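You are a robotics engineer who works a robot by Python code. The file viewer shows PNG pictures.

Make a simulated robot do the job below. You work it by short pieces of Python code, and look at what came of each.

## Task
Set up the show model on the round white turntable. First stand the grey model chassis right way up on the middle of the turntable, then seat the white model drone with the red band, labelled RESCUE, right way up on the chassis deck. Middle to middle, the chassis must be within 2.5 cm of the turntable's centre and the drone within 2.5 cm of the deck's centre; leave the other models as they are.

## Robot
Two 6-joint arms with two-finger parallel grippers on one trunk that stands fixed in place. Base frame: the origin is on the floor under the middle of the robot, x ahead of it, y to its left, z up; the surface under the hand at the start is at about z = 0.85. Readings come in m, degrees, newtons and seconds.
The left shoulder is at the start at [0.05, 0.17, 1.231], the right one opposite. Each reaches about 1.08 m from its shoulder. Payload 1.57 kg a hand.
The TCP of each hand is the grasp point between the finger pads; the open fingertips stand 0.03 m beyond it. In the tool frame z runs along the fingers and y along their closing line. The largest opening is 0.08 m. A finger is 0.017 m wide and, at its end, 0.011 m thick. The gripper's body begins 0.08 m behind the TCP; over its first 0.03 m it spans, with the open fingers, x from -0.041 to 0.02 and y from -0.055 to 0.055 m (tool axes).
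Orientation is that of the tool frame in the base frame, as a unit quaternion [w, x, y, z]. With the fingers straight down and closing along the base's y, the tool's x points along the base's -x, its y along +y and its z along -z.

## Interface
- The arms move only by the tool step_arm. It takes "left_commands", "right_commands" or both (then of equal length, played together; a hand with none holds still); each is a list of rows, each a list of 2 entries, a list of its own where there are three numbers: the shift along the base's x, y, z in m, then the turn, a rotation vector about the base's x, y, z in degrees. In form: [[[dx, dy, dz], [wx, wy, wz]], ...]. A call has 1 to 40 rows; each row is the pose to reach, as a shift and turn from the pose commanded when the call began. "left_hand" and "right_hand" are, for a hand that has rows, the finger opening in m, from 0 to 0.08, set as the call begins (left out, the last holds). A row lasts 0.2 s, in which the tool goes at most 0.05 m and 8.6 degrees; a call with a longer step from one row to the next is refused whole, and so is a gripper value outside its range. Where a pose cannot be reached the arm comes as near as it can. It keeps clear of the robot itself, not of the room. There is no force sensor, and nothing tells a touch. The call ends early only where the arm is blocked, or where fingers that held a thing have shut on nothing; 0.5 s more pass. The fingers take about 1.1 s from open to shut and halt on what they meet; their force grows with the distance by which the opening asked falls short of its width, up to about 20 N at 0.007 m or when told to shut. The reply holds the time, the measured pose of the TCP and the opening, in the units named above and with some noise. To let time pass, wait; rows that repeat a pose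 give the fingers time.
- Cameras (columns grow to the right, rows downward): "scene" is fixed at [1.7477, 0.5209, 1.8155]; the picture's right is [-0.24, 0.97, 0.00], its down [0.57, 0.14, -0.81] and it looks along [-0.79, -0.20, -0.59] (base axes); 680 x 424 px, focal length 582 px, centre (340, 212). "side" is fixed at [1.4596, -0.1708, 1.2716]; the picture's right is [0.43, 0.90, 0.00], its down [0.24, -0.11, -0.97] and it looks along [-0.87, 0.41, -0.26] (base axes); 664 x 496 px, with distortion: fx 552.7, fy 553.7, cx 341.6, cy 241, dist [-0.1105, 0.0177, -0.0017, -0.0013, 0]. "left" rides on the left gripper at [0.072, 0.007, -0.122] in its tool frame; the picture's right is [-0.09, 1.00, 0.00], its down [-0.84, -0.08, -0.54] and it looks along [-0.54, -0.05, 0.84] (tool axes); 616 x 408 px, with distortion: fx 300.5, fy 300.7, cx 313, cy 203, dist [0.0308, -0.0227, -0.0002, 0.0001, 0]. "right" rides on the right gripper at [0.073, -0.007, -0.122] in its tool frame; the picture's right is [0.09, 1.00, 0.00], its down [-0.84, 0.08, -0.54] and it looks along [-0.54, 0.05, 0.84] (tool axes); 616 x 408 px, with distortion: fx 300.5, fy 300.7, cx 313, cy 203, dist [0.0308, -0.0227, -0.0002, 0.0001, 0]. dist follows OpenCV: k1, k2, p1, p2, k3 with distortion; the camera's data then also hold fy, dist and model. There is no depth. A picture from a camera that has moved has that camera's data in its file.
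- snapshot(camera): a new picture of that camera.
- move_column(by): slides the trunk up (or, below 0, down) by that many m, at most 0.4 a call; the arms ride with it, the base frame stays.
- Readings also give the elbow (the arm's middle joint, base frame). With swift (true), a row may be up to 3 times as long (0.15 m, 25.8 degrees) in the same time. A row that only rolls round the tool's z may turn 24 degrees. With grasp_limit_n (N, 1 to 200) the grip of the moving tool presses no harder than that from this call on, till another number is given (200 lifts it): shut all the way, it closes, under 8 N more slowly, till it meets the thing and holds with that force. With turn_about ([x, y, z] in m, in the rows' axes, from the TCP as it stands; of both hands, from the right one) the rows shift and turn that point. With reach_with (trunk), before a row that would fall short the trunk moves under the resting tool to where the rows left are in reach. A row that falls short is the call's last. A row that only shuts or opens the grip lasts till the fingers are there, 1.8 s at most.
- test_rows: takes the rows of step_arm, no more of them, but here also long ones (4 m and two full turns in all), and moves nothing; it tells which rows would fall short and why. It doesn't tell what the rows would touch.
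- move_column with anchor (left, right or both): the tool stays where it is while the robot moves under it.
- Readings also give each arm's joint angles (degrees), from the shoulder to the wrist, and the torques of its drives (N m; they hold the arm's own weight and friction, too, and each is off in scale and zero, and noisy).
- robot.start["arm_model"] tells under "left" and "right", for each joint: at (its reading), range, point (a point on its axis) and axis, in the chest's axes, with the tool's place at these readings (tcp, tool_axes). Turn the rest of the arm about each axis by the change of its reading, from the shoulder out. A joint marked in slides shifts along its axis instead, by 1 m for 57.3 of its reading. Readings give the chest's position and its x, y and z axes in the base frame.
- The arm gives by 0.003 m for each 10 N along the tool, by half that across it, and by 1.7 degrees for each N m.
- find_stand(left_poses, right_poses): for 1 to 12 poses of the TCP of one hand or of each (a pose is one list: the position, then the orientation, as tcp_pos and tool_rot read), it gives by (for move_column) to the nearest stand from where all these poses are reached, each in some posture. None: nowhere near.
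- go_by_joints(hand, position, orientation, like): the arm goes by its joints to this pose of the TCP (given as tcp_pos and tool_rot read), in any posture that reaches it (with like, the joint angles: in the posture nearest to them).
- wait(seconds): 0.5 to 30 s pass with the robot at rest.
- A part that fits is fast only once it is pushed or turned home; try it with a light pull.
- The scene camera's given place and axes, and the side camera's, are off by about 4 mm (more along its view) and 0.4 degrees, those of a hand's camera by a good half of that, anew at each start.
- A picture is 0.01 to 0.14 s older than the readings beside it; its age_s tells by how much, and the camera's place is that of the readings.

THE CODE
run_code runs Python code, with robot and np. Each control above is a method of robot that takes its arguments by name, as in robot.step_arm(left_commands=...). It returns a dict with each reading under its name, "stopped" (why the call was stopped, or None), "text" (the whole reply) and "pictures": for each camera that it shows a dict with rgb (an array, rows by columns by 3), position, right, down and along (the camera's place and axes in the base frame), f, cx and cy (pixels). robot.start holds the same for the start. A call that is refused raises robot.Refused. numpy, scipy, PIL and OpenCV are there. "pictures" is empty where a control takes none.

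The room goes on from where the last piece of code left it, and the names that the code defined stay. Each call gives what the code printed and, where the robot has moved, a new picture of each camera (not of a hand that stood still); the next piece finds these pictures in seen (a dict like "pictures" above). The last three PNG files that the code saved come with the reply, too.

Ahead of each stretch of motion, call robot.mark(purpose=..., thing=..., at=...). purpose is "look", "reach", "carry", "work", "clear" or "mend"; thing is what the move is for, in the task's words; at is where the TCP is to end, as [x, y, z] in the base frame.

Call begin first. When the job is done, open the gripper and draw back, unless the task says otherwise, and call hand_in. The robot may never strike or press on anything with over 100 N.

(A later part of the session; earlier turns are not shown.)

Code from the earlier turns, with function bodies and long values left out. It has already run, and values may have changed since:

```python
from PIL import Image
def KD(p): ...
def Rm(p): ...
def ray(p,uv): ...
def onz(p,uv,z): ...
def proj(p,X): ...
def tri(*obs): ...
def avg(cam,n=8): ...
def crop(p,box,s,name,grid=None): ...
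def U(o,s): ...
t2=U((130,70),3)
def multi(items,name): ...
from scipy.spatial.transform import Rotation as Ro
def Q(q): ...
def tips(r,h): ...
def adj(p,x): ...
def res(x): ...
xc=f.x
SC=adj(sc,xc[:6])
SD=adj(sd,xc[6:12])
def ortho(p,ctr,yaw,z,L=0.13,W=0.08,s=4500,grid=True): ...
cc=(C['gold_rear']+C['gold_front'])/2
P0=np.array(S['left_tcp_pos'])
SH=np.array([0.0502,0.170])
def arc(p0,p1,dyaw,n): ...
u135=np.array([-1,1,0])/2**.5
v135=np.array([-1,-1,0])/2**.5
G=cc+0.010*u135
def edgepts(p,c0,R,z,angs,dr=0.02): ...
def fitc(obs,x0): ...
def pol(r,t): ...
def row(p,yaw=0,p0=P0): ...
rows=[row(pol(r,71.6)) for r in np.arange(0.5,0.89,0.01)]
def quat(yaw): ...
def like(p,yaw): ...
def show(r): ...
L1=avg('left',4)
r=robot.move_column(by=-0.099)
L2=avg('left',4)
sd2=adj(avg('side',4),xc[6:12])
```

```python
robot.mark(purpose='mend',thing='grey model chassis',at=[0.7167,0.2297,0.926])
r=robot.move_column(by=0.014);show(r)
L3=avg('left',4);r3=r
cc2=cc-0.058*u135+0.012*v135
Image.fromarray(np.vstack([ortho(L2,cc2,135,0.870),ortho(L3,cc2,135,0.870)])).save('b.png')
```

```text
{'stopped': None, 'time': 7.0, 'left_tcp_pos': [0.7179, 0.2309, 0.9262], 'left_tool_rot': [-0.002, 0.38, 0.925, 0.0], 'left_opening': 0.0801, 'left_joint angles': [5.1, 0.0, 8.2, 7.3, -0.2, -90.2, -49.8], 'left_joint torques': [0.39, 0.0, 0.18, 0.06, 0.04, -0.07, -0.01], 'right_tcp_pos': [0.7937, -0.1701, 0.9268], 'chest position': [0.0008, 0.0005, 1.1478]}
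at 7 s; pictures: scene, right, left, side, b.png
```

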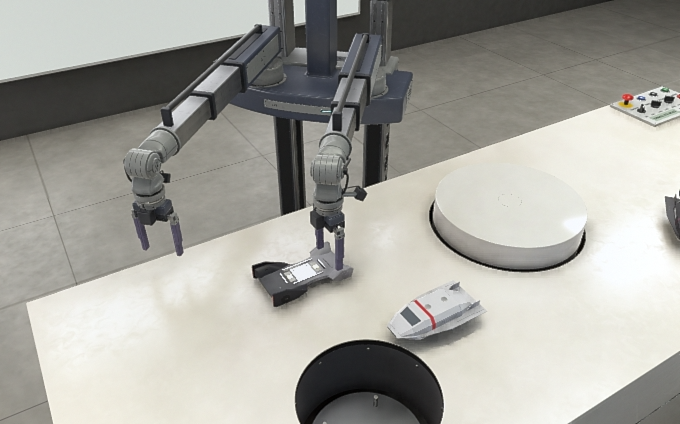

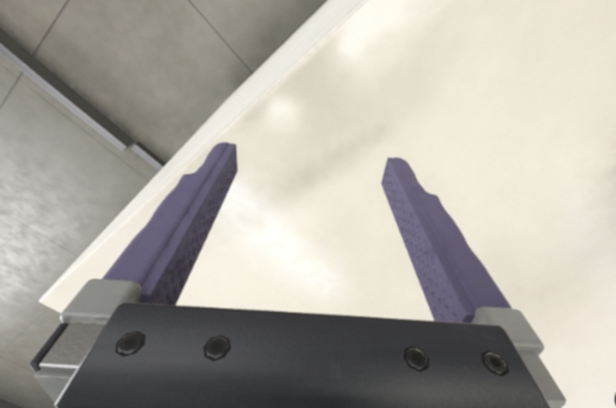

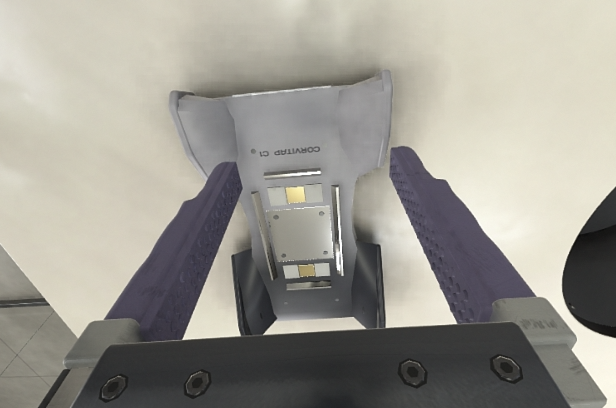

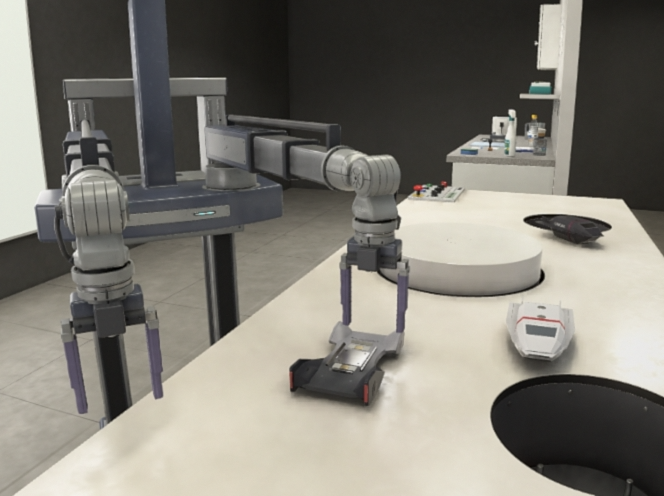

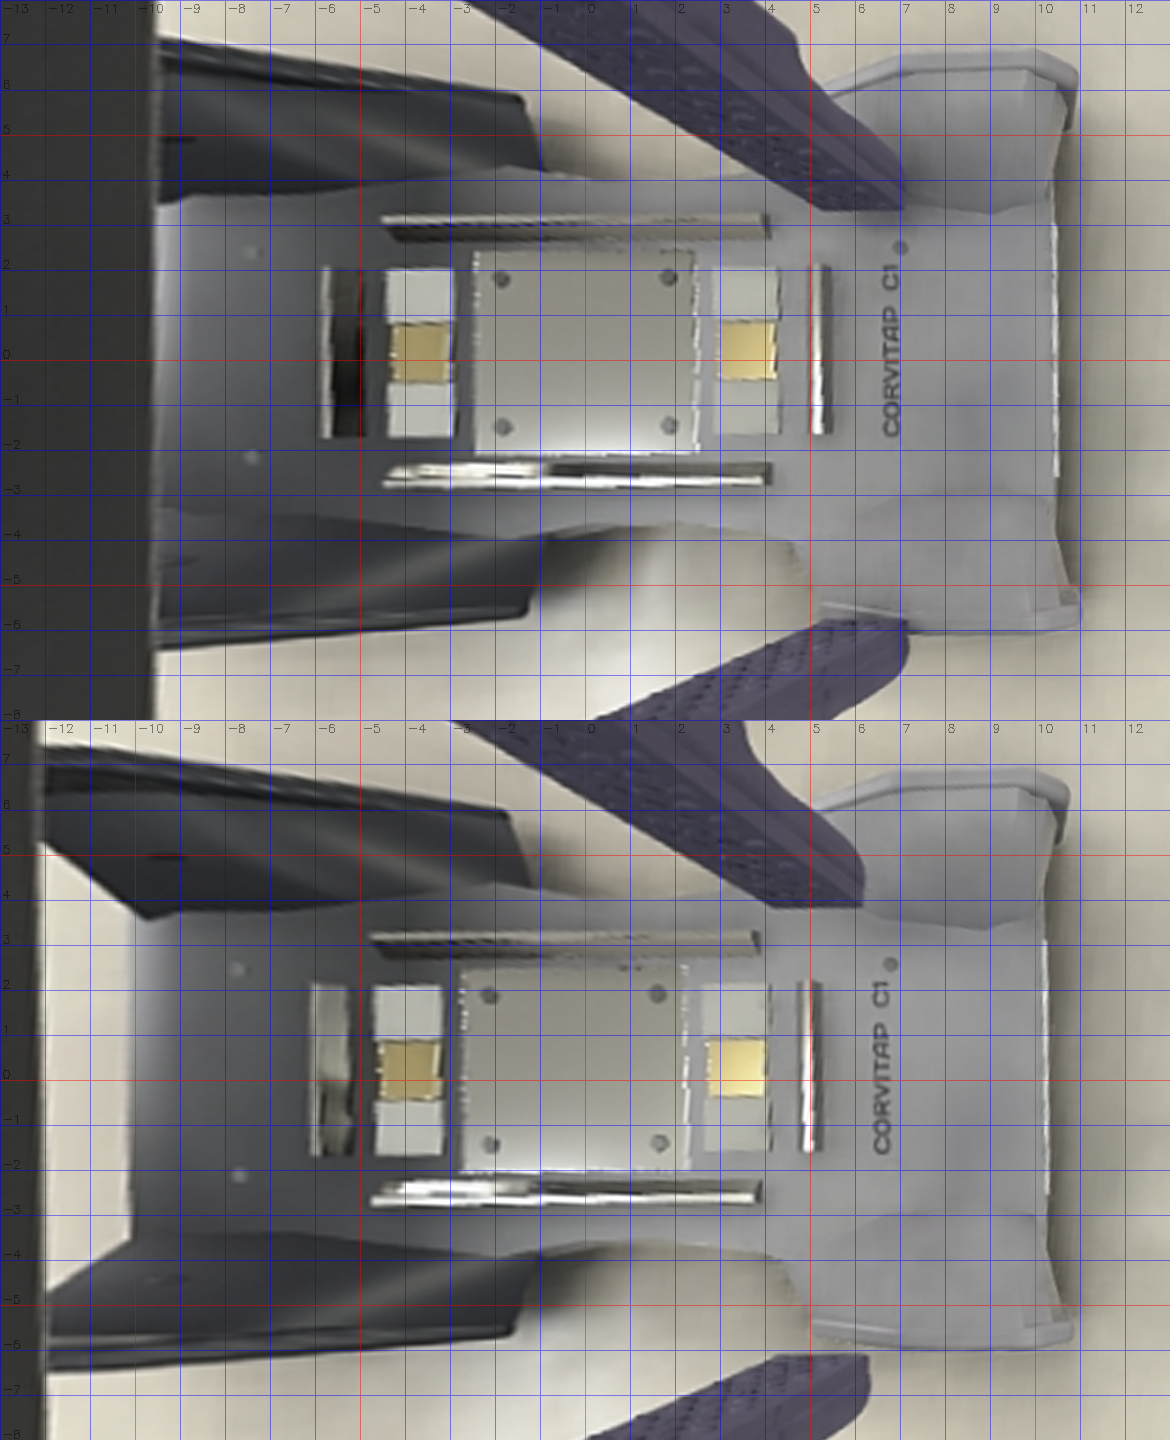

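```python
FT=[t2(*uv) for uv in [(318,277),(337,355),(783,237),(779,318)]]
def fcen(p): return np.mean([onz(p,uv,p['position'][2]-0.152) for uv in FT],0)
W=cc2+0.0115*u135+0.0022*v135
dlt=W-fcen(L3);dlt[2]=0;print(dlt)
def line(d,n,yaw=0):
    rows=[]
    for k in range(1,n+1):
        s=k/n;s=0.35*s+0.65*(3*s*s-2*s**3);rows.append([[float(d[0]*s),float(d[1]*s),0.],[0.,0.,float(yaw*s)]])
    return rows
rows=line(dlt,4,-0.2);t=robot.test_rows(left_commands=rows)['text'];print(t)
if 'every' in t:
    e=np.array(r3['left_tcp_pos'])+dlt
    robot.mark(purpose='reach',thing='grey model chassis',at=[float(e[0]),float(e[1]),0.886])
    r=robot.step_arm(left_commands=rows);show(r)
    L4=avg('left',4);r4=r
    f_=fcen(L4)-cc2;print(f_@u135,f_@v135)
    Image.fromarray(np.vstack([ortho(L4,cc2,135,0.870,L=0.07,W=0.055,s=7000),ortho(L4,cc2,135,L4['position'][2]-0.152,L=0.07,W=0.055,s=7000)])).save('b.png')
```

```text
[ 0.0275 -0.0482  0.    ]
every row is in reach
{'stopped': None, 'time': 8.1, 'left_tcp_pos': [0.7448, 0.1812, 0.9274], 'left_tool_rot': [-0.003, 0.38, 0.925, 0.002], 'left_opening': 0.0801, 'left_joint angles': [0.9, 0.0, 8.9, 8.0, -0.2, -90.3, -45.6], 'left_joint torques': [0.1, 0.01, -0.3, -0.5, 0.05, 0.06, 0.02], 'right_tcp_pos': [0.7937, -0.1702, 0.9268], 'chest position': [0.0007, 0.0004, 1.1478]}
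0.012262870700281314 0.0033189706250111224
at 8 s; pictures: scene, left, side, b.png
```

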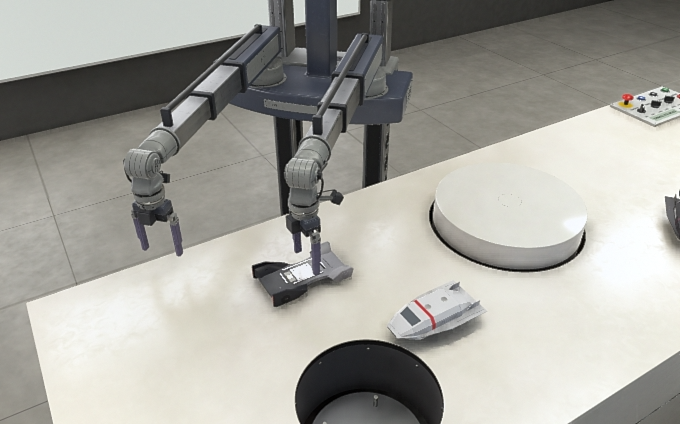

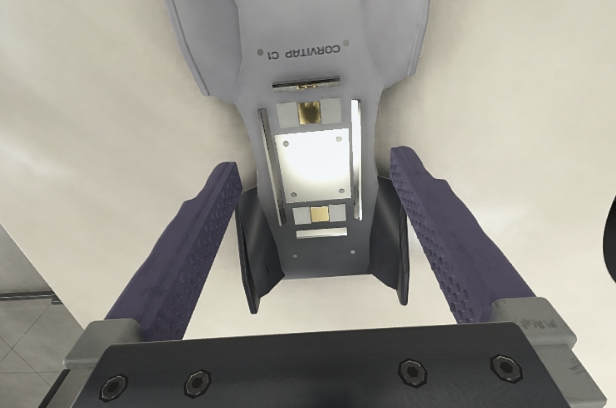

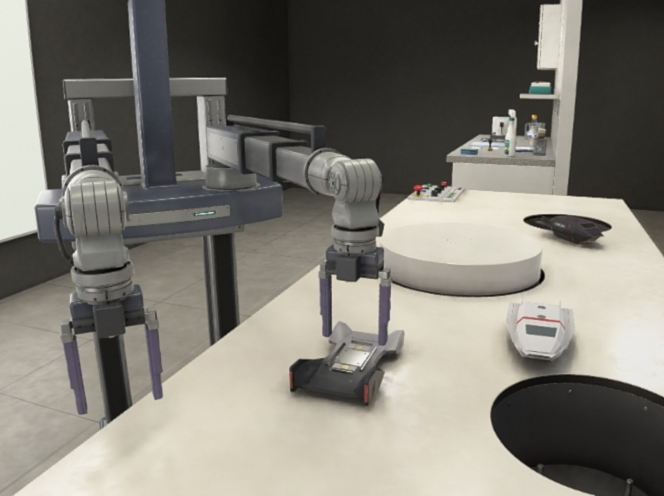

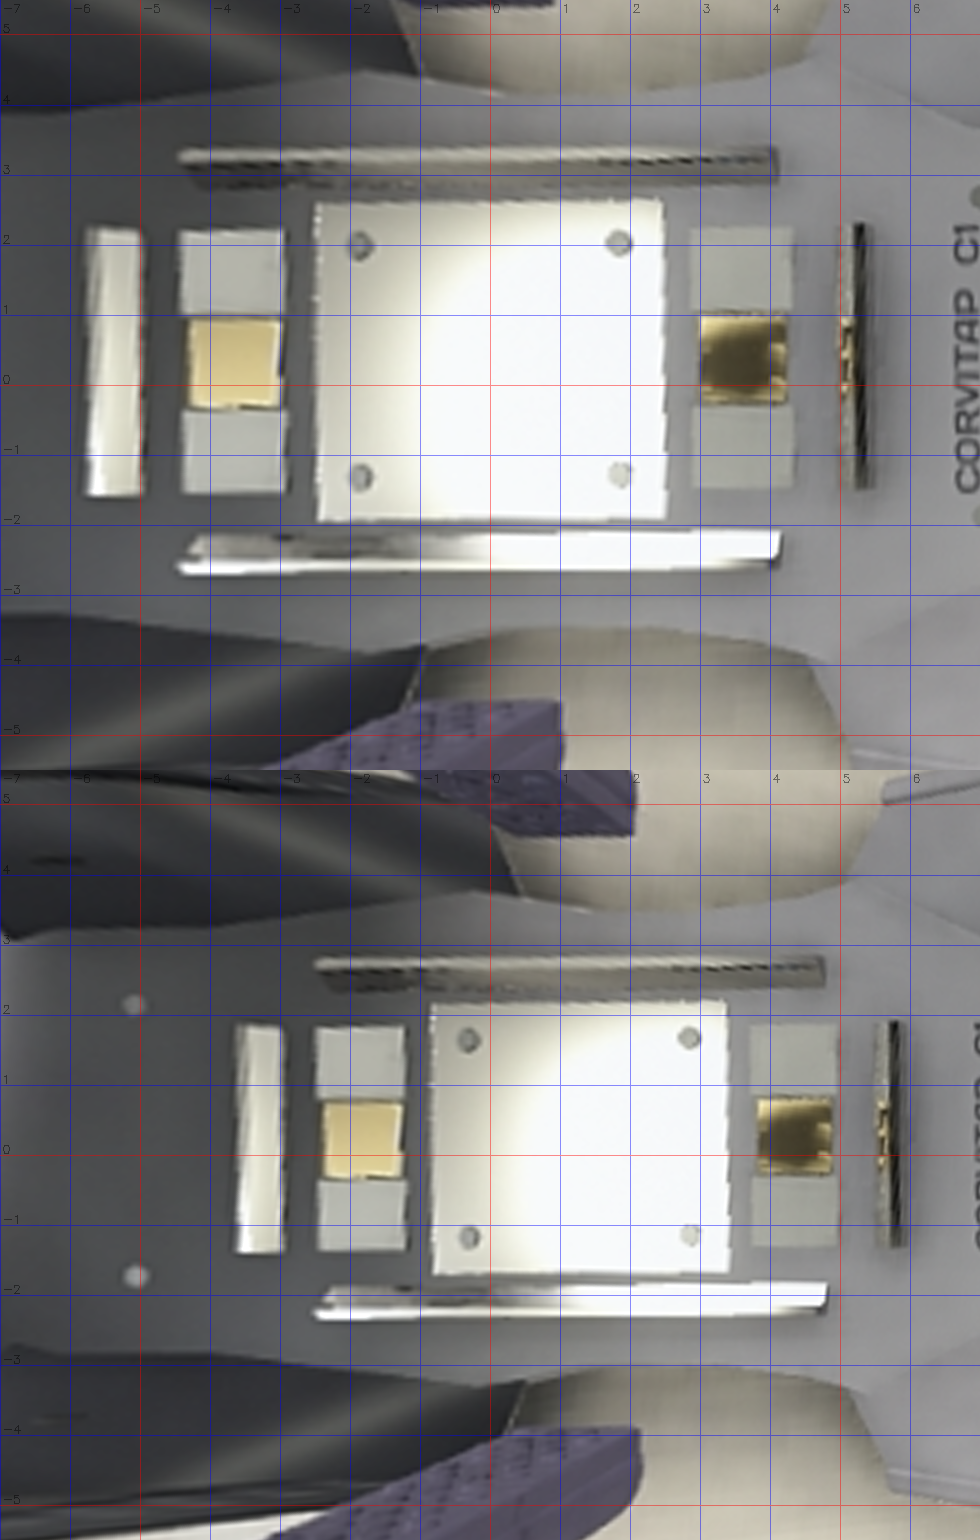

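```python
r=robot.move_column(by=-0.042);show(r)
L5=avg('left',4);r5=r;sd5=adj(avg('side',4),xc[6:12]);sc5=adj(avg('scene',4),xc[:6])
crop(L5,(150,40,480,260),4,'a.png')
multi([(sd5,(280,310,420,410),5),(sc5,(245,230,365,320),5)],'c.png')
```

```text
{'stopped': 'the arm was blocked; the commanded pose is now the measured one', 'time': 9.2, 'left_tcp_pos': [0.7457, 0.1825, 0.8996], 'left_tool_rot': [-0.004, 0.38, 0.925, 0.001], 'left_opening': 0.0801, 'left_joint angles': [0.9, 0.0, 8.9, 8.0, -0.1, -90.2, -45.6], 'left_joint torques': [-0.67, 0.01, -0.27, -0.34, 0.0, -0.03, 0.03], 'right_tcp_pos': [0.7933, -0.1704, 0.8994], 'chest position': [0.0006, -0.0003, 1.12]}
at 9 s; pictures: scene, right, left, side, a.png, c.png
```

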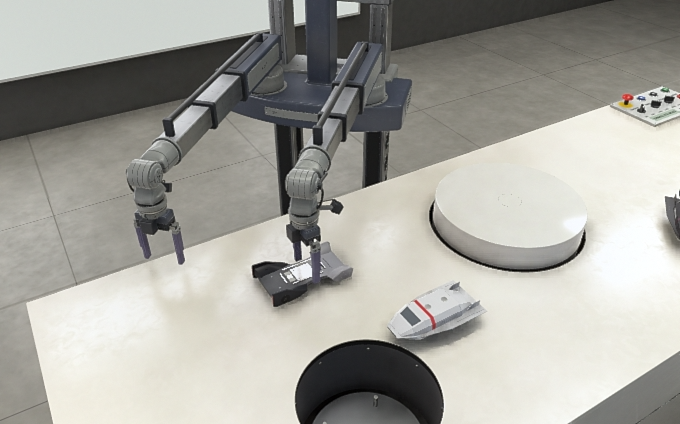

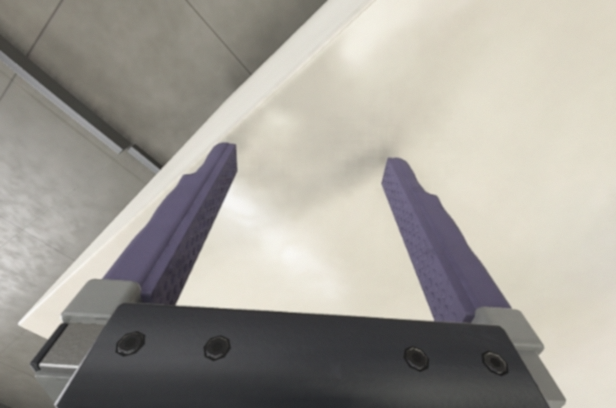

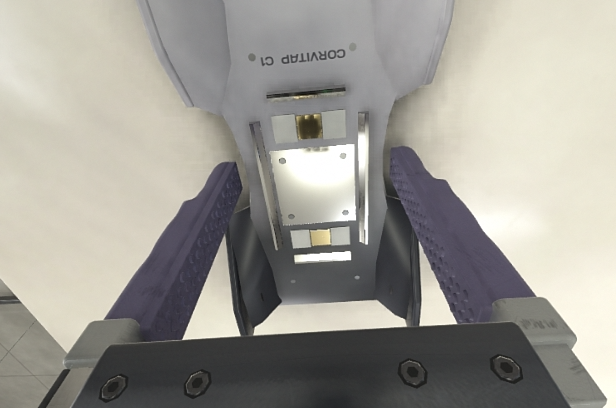

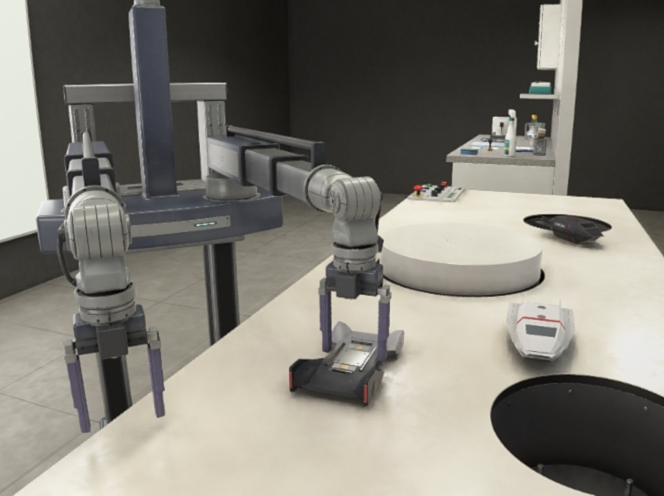

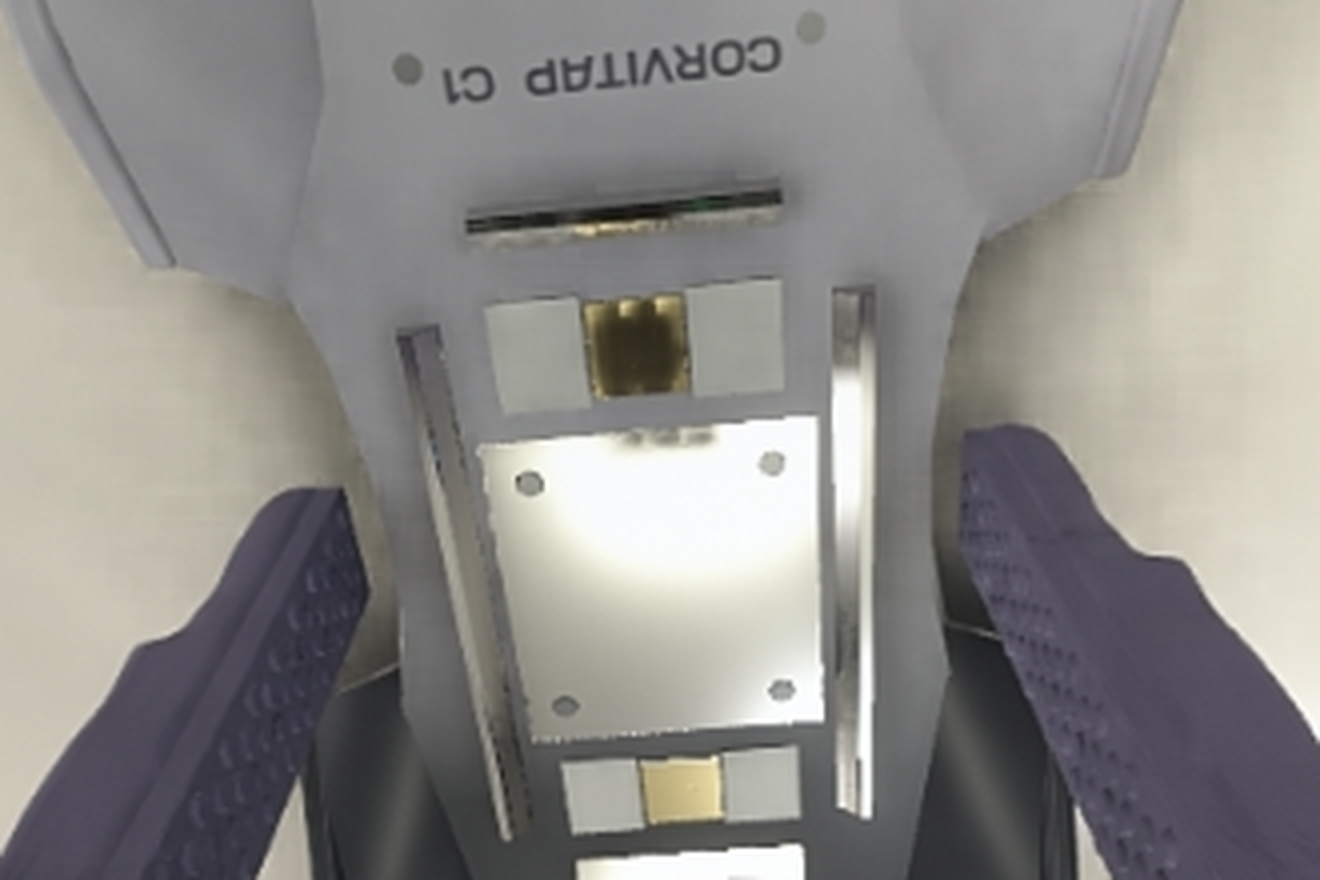

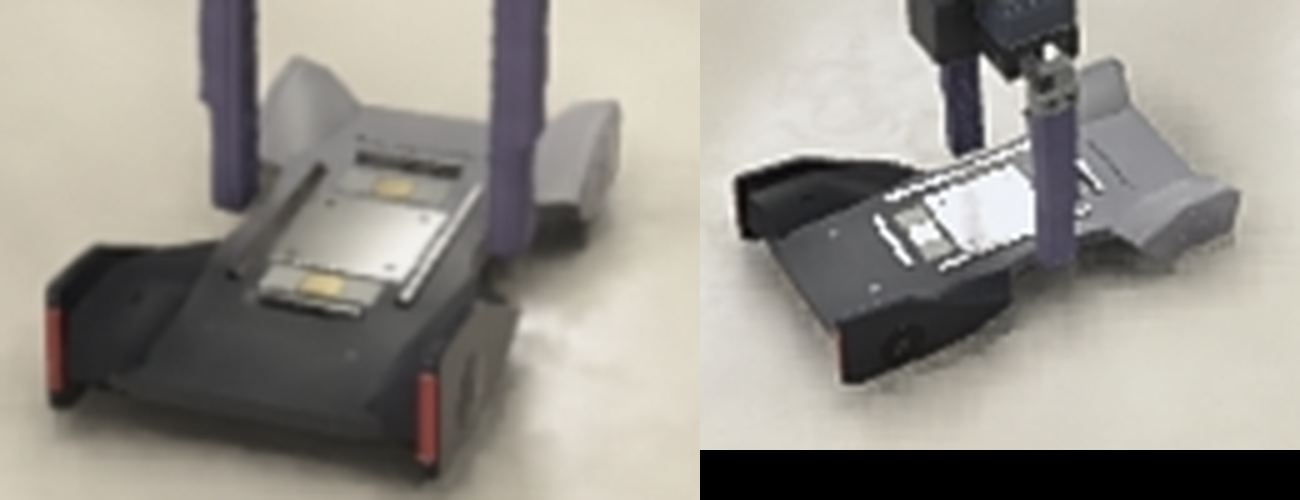

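```python
print(r5['text'])
def onx(p,uv,x):
    o,d=ray(p,uv);return o+d*(x-o[0])/d[0]
img=SD['rgb'].astype(float);pur=img[...,2]-img[...,1]
lum=img[...,1]
def edge(rowi,x0,x1):
    v=lum[rowi,x0:x1+1] if x1>x0 else lum[rowi,x1:x0+1][::-1]
    th=(v[:2].mean()+np.sort(v)[1:4].mean())/2;i=np.argmax(v<th);fr=i-1+(v[i-1]-th)/(v[i-1]-v[i]);return x0+np.sign(x1-x0)*fr
for rowi in range(276,350,8): print('f1',onx(SD,(edge(rowi,int(73+(rowi-276)*0.14),int(60+(rowi-276)*0.14)),rowi),0.785))
for rowi in range(266,338,8): print('f2',onx(SD,(edge(rowi,int(134+(rowi-266)*0.11),int(147+(rowi-266)*0.11)),rowi),0.785))
Image.fromarray(np.vstack([ortho(L5,cc2,135,0.870,L=0.07,W=0.065,s=8000)])).save('b.png')
g=np.clip((sc5['rgb']/255.)**0.55*255,0,255).astype(np.uint8);g0=np.clip((SC['rgb']/255.)**0.5*300-50,0,255).astype(np.uint8)
crop(g0,(300,255,380,305),15,'a.png')
g0=np.clip((sd2['rgb']/255.)**0.5*300-50,0,255).astype(np.uint8)
crop(g0,(350,330,415,410),12,'c.png')
```

```text
time: 9.2
left_tcp_pos: [0.7457, 0.1825, 0.8996]
left_tool_rot: [-0.004, 0.38, 0.925, 0.001]
left_opening: 0.0801
left_joint angles: [0.9, 0.0, 8.9, 8.0, -0.1, -90.2, -45.6]
left_joint torques: [-0.67, 0.01, -0.27, -0.34, 0.0, -0.03, 0.03]
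left_elbow: [0.6451, 0.1795, 1.1227]
right_tcp_pos: [0.7933, -0.1704, 0.8994]
right_tool_rot: [0.0, 0.001, 1.0, -0.001]
right_opening: 0.0799
right_joint angles: [0.0, 0.0, 9.8, 9.8, 0.0, -90.0, 0.0]
right_joint torques: [-0.33, -0.15, 0.2, 0.0, 0.0, -0.03, 0.01]
right_elbow: [0.6898, -0.1678, 1.1228]
trunk travel left (down, up): [-0.626, 0.344]
chest position: [0.0006, -0.0003, 1.12]
chest axes: [[1.0, 0.0, -0.0008], [0.0, 1.0, 0.0], [0.0008, 0.0, 1.0]]
stopped: the arm was blocked; the commanded pose is now the measured one
f1 [ 0.785  -0.2082  1.0695]
f1 [ 0.785  -0.2082  1.0597]
f1 [ 0.785  -0.2083  1.0499]
f1 [ 0.785  -0.2082  1.0399]
f1 [ 0.785  -0.2082  1.0298]
f1 [ 0.785  -0.2086  1.0197]
f1 [ 0.785  -0.2083  1.0094]
f1 [ 0.785  -0.2087  0.9991]
f1 [ 0.785  -0.2088  0.9887]
f1 [ 0.785  -0.2095  0.9782]
f2 [ 0.785  -0.1265  1.0707]
f2 [ 0.785  -0.1273  1.0607]
f2 [ 0.785  -0.1268  1.0504]
f2 [ 0.785  -0.1271  1.0401]
f2 [ 0.785  -0.127   1.0297]
f2 [ 0.785  -0.1275  1.0193]
f2 [ 0.785  -0.1274  1.0086]
f2 [ 0.785  -0.1271  0.9979]
f2 [ 0.785  -0.1274  0.9871]
at 9 s; pictures: b.png, a.png, c.png
```

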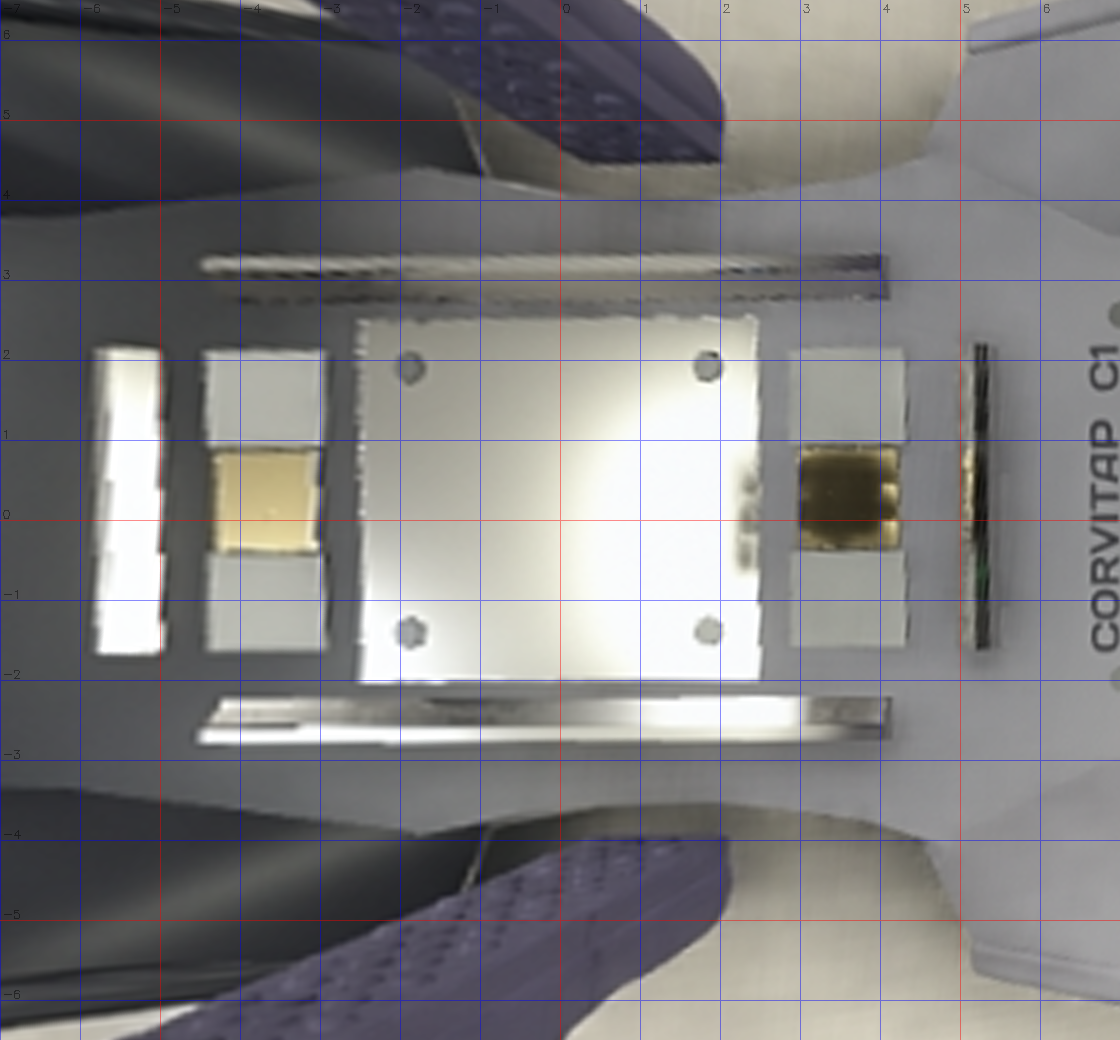

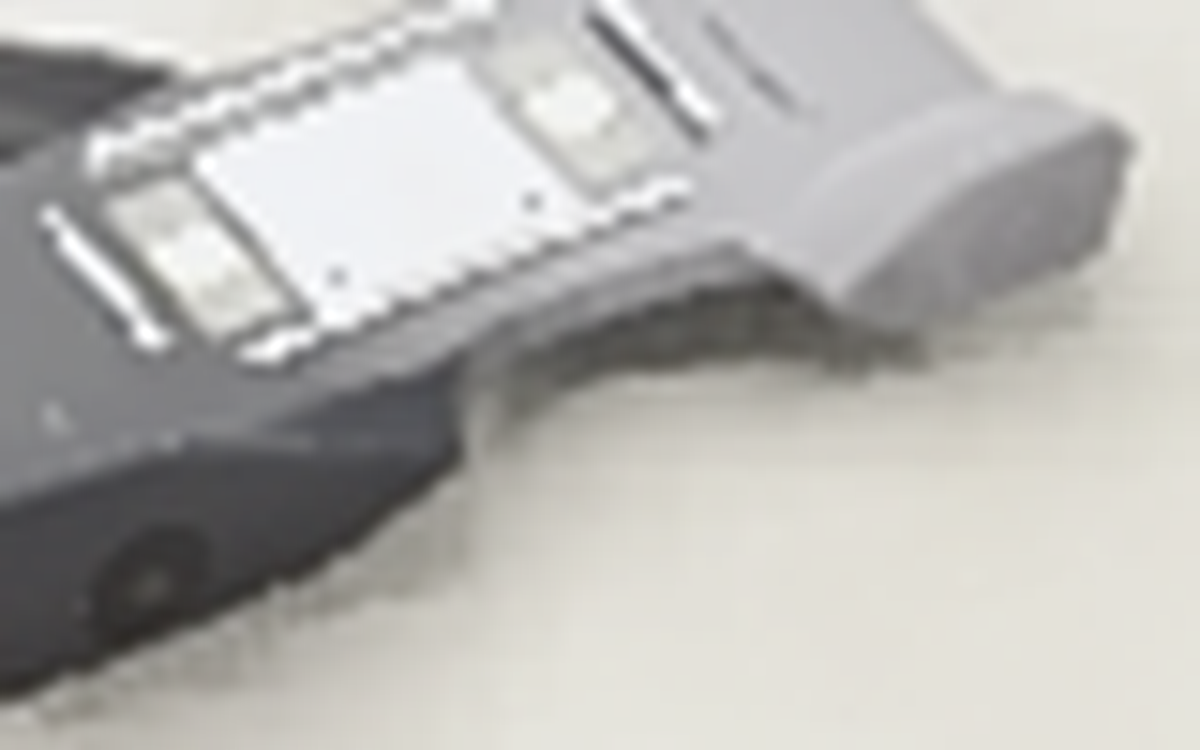

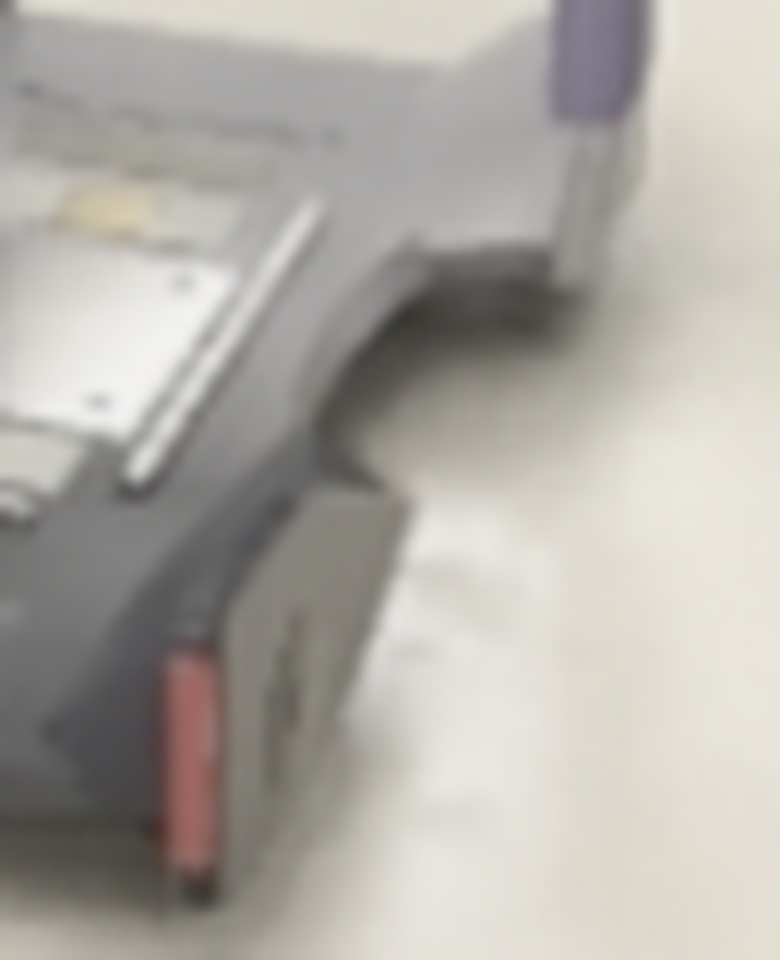

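```python
Z=[[[0.,0.,0.],[0.,0.,0.]]]
robot.mark(purpose='reach',thing='grey model chassis',at=[0.7457,0.1825,0.8996])
r=robot.step_arm(left_commands=Z,left_hand=0.049);show(r)
L6=avg('left',4);r6=r;sd6=adj(avg('side',4),xc[6:12]);sc6=adj(avg('scene',4),xc[:6])
crop(L6,(150,40,480,260),4,'a.png')
multi([(sd6,(280,310,420,410),5),(sc6,(245,230,365,320),5)],'c.png')
```

```text
{'stopped': 'stopped in row 1 (left hand): the held thing left the tool; the commanded pose is now the measured one', 'time': 10.5, 'left_tcp_pos': [0.7452, 0.1811, 0.9012], 'left_tool_rot': [0.0, 0.38, 0.925, 0.001], 'left_opening': 0.0577, 'left_joint angles': [0.9, 0.0, 8.9, 8.0, -0.1, -90.1, -45.6], 'left_joint torques': [0.14, 0.0, 0.24, 0.1, -0.07, -0.12, 0.0], 'right_tcp_pos': [0.7923, -0.1714, 0.9015], 'chest position': [-0.0003, -0.0002, 1.1215]}
at 11 s; pictures: scene, left, side, a.png, c.png
```

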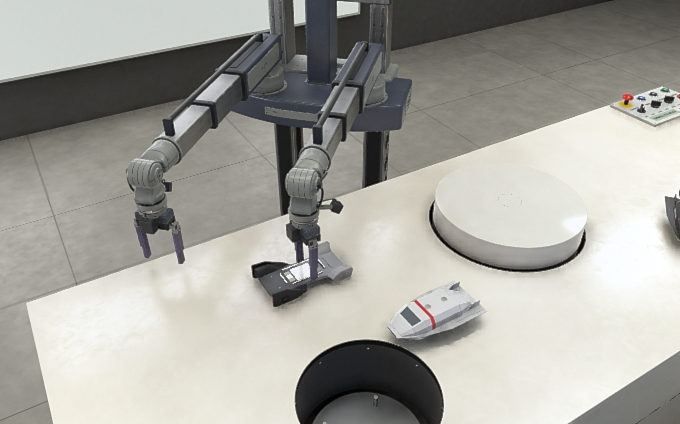

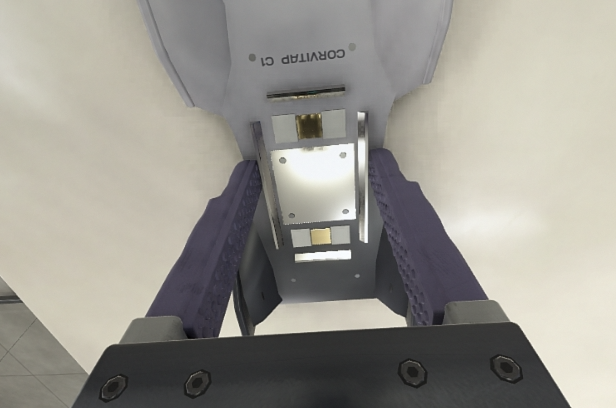

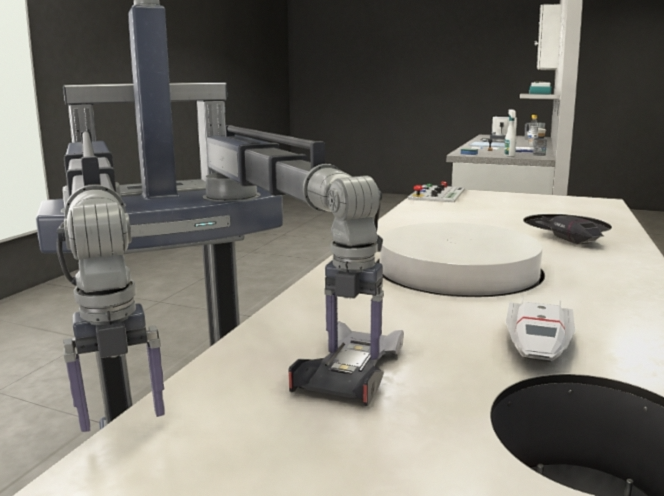

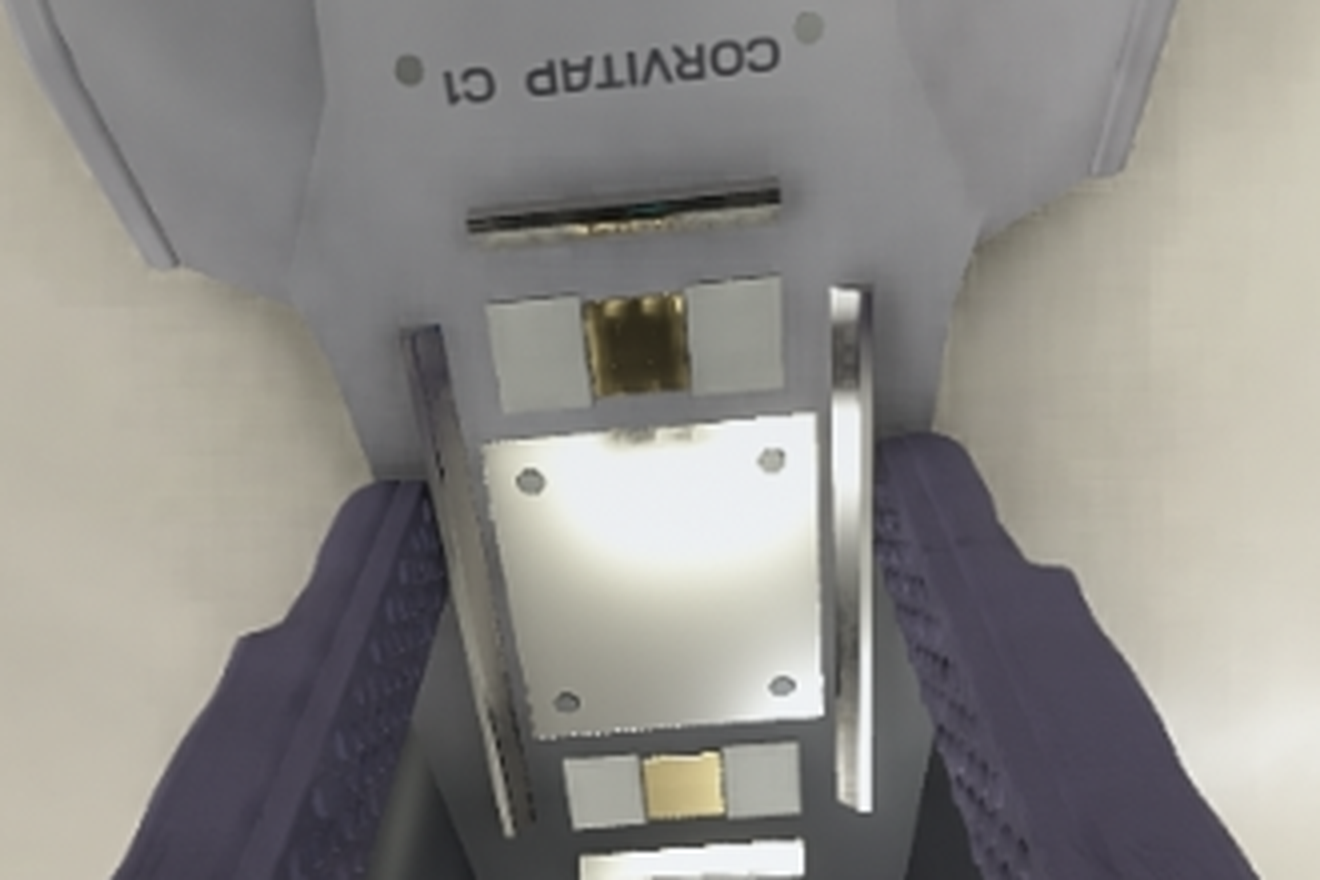

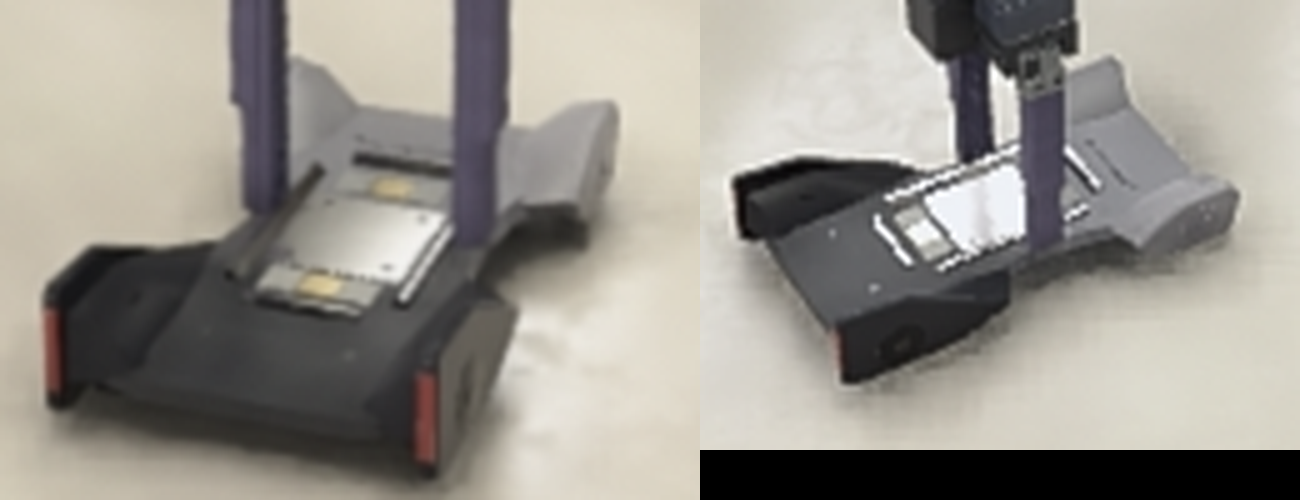

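```python
TTc=np.array([0.397,0.6446,0.919])
e=TTc+0.012*u135
robot.mark(purpose='carry',thing='grey model chassis',at=[float(e[0]),float(e[1]),0.971])
r=robot.move_column(by=0.015);show(r)
L7=avg('left',4);r7=r;sd7=adj(avg('side',4),xc[6:12]);sc7=adj(avg('scene',4),xc[:6])
crop(L7,(150,40,480,260),4,'a.png')
multi([(sd7,(280,310,420,410),5),(sc7,(245,230,365,320),5)],'c.png')
```

```text
{'stopped': None, 'time': 11.4, 'left_tcp_pos': [0.7455, 0.1802, 0.9149], 'left_tool_rot': [-0.004, 0.38, 0.925, 0.0], 'left_opening': 0.0577, 'left_joint angles': [0.9, 0.0, 8.9, 8.0, -0.2, -90.3, -45.6], 'left_joint torques': [-0.12, 0.02, -0.29, 0.02, 0.0, -0.01, 0.02], 'right_tcp_pos': [0.7944, -0.1704, 0.9143], 'chest position': [0.0017, -0.0004, 1.1353]}
at 11 s; pictures: scene, right, left, side, a.png, c.png
```

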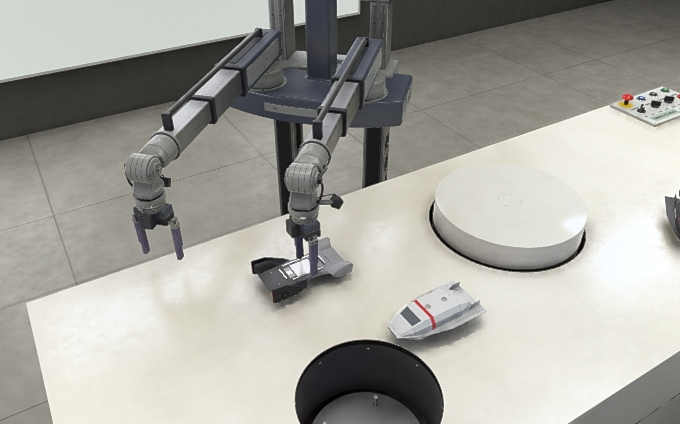

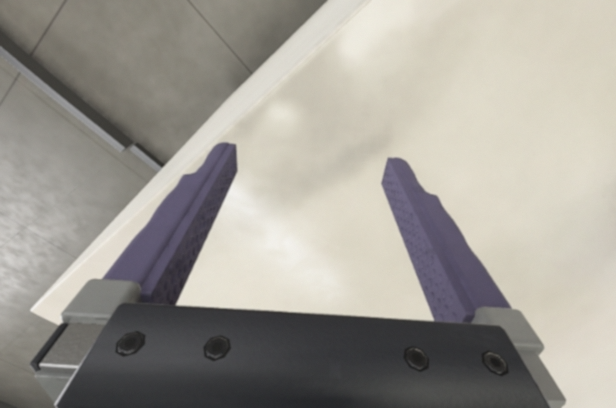

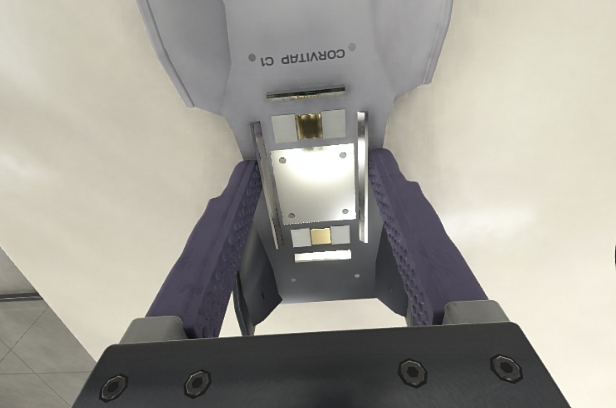

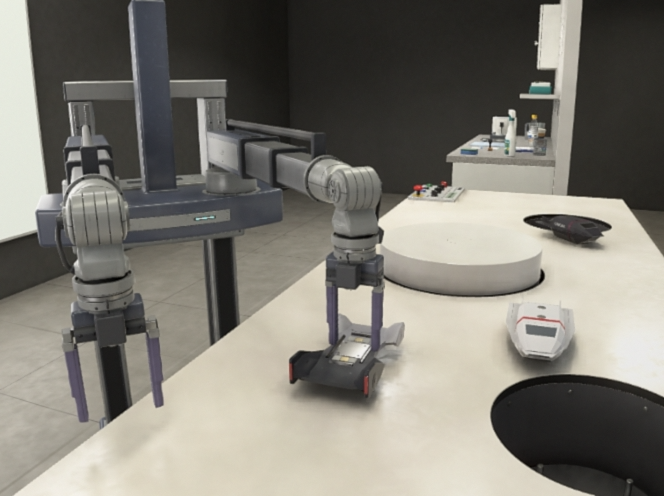

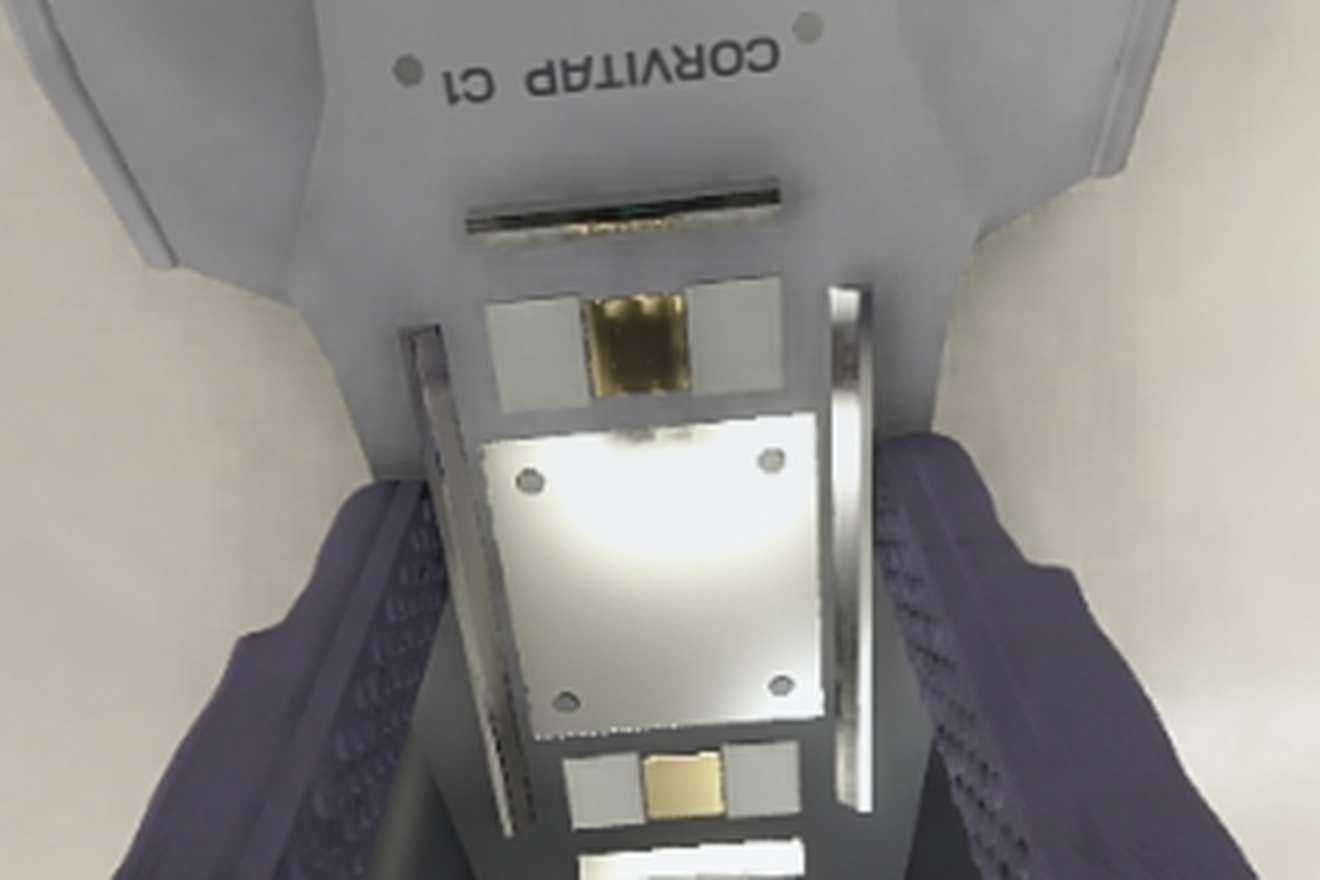

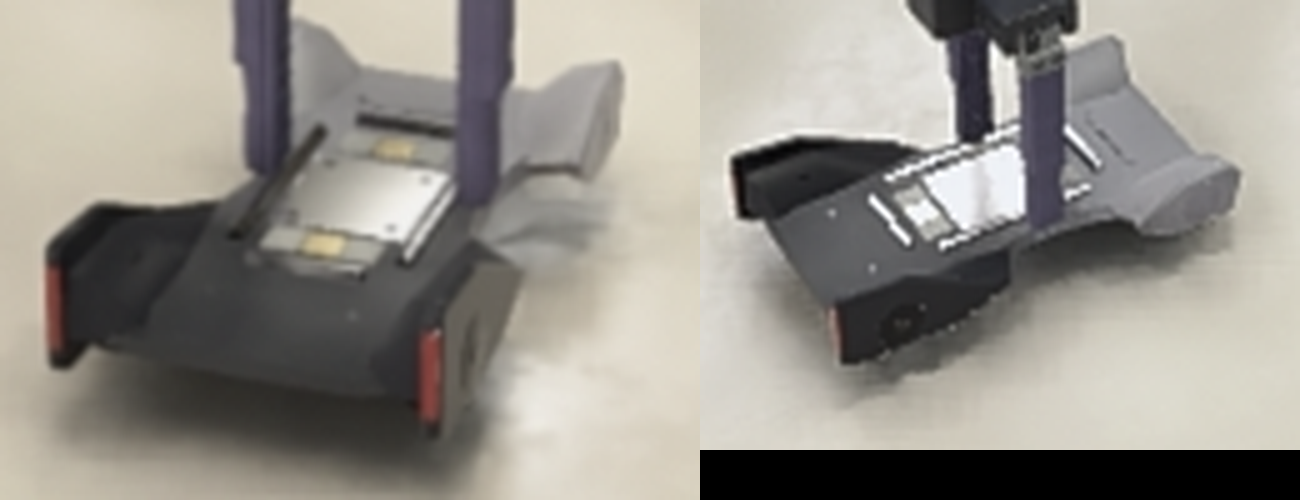

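```python
r=robot.move_column(by=0.078);show(r)
if r['stopped'] is None and r['left_opening']>0.055:
    r=robot.go_by_joints(hand='left',position=[float(e[0]),float(e[1]),float(r['chest position'][2]-0.2198)],orientation=quat(-45),like=like(e,-45));show(r)
L8=avg('left',4);r8=r;sd8=adj(avg('side',4),xc[6:12]);sc8=adj(avg('scene',4),xc[:6])
multi([(sd8,(370,190,550,300),4),(sc8,(425,140,595,280),4)],'c.png')
```

```text
{'stopped': None, 'time': 12.9, 'left_tcp_pos': [0.7467, 0.1812, 0.993], 'left_tool_rot': [-0.004, 0.38, 0.925, 0.0], 'left_opening': 0.0577, 'left_joint angles': [0.9, 0.0, 9.0, 8.1, -0.2, -90.3, -45.6], 'left_joint torques': [-0.04, -0.01, 0.11, 0.06, -0.03, -0.03, 0.01], 'right_tcp_pos': [0.794, -0.1699, 0.9922], 'chest position': [0.0001, -0.0001, 1.2134]}
{'stopped': None, 'time': 15.9, 'left_tcp_pos': [0.3879, 0.6543, 0.9937], 'left_tool_rot': [-0.001, 0.381, 0.925, 0.0], 'left_opening': 0.0577, 'left_joint angles': [55.0, 0.0, 5.8, 5.1, -0.3, -90.0, -99.8], 'left_joint torques': [-0.61, 0.0, 0.35, 0.18, -0.05, -0.03, 0.05], 'right_tcp_pos': [0.7937, -0.1711, 0.9931], 'chest position': [0.0008, 0.0014, 1.2127]}
at 16 s; pictures: scene, right, left, side, c.png
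```

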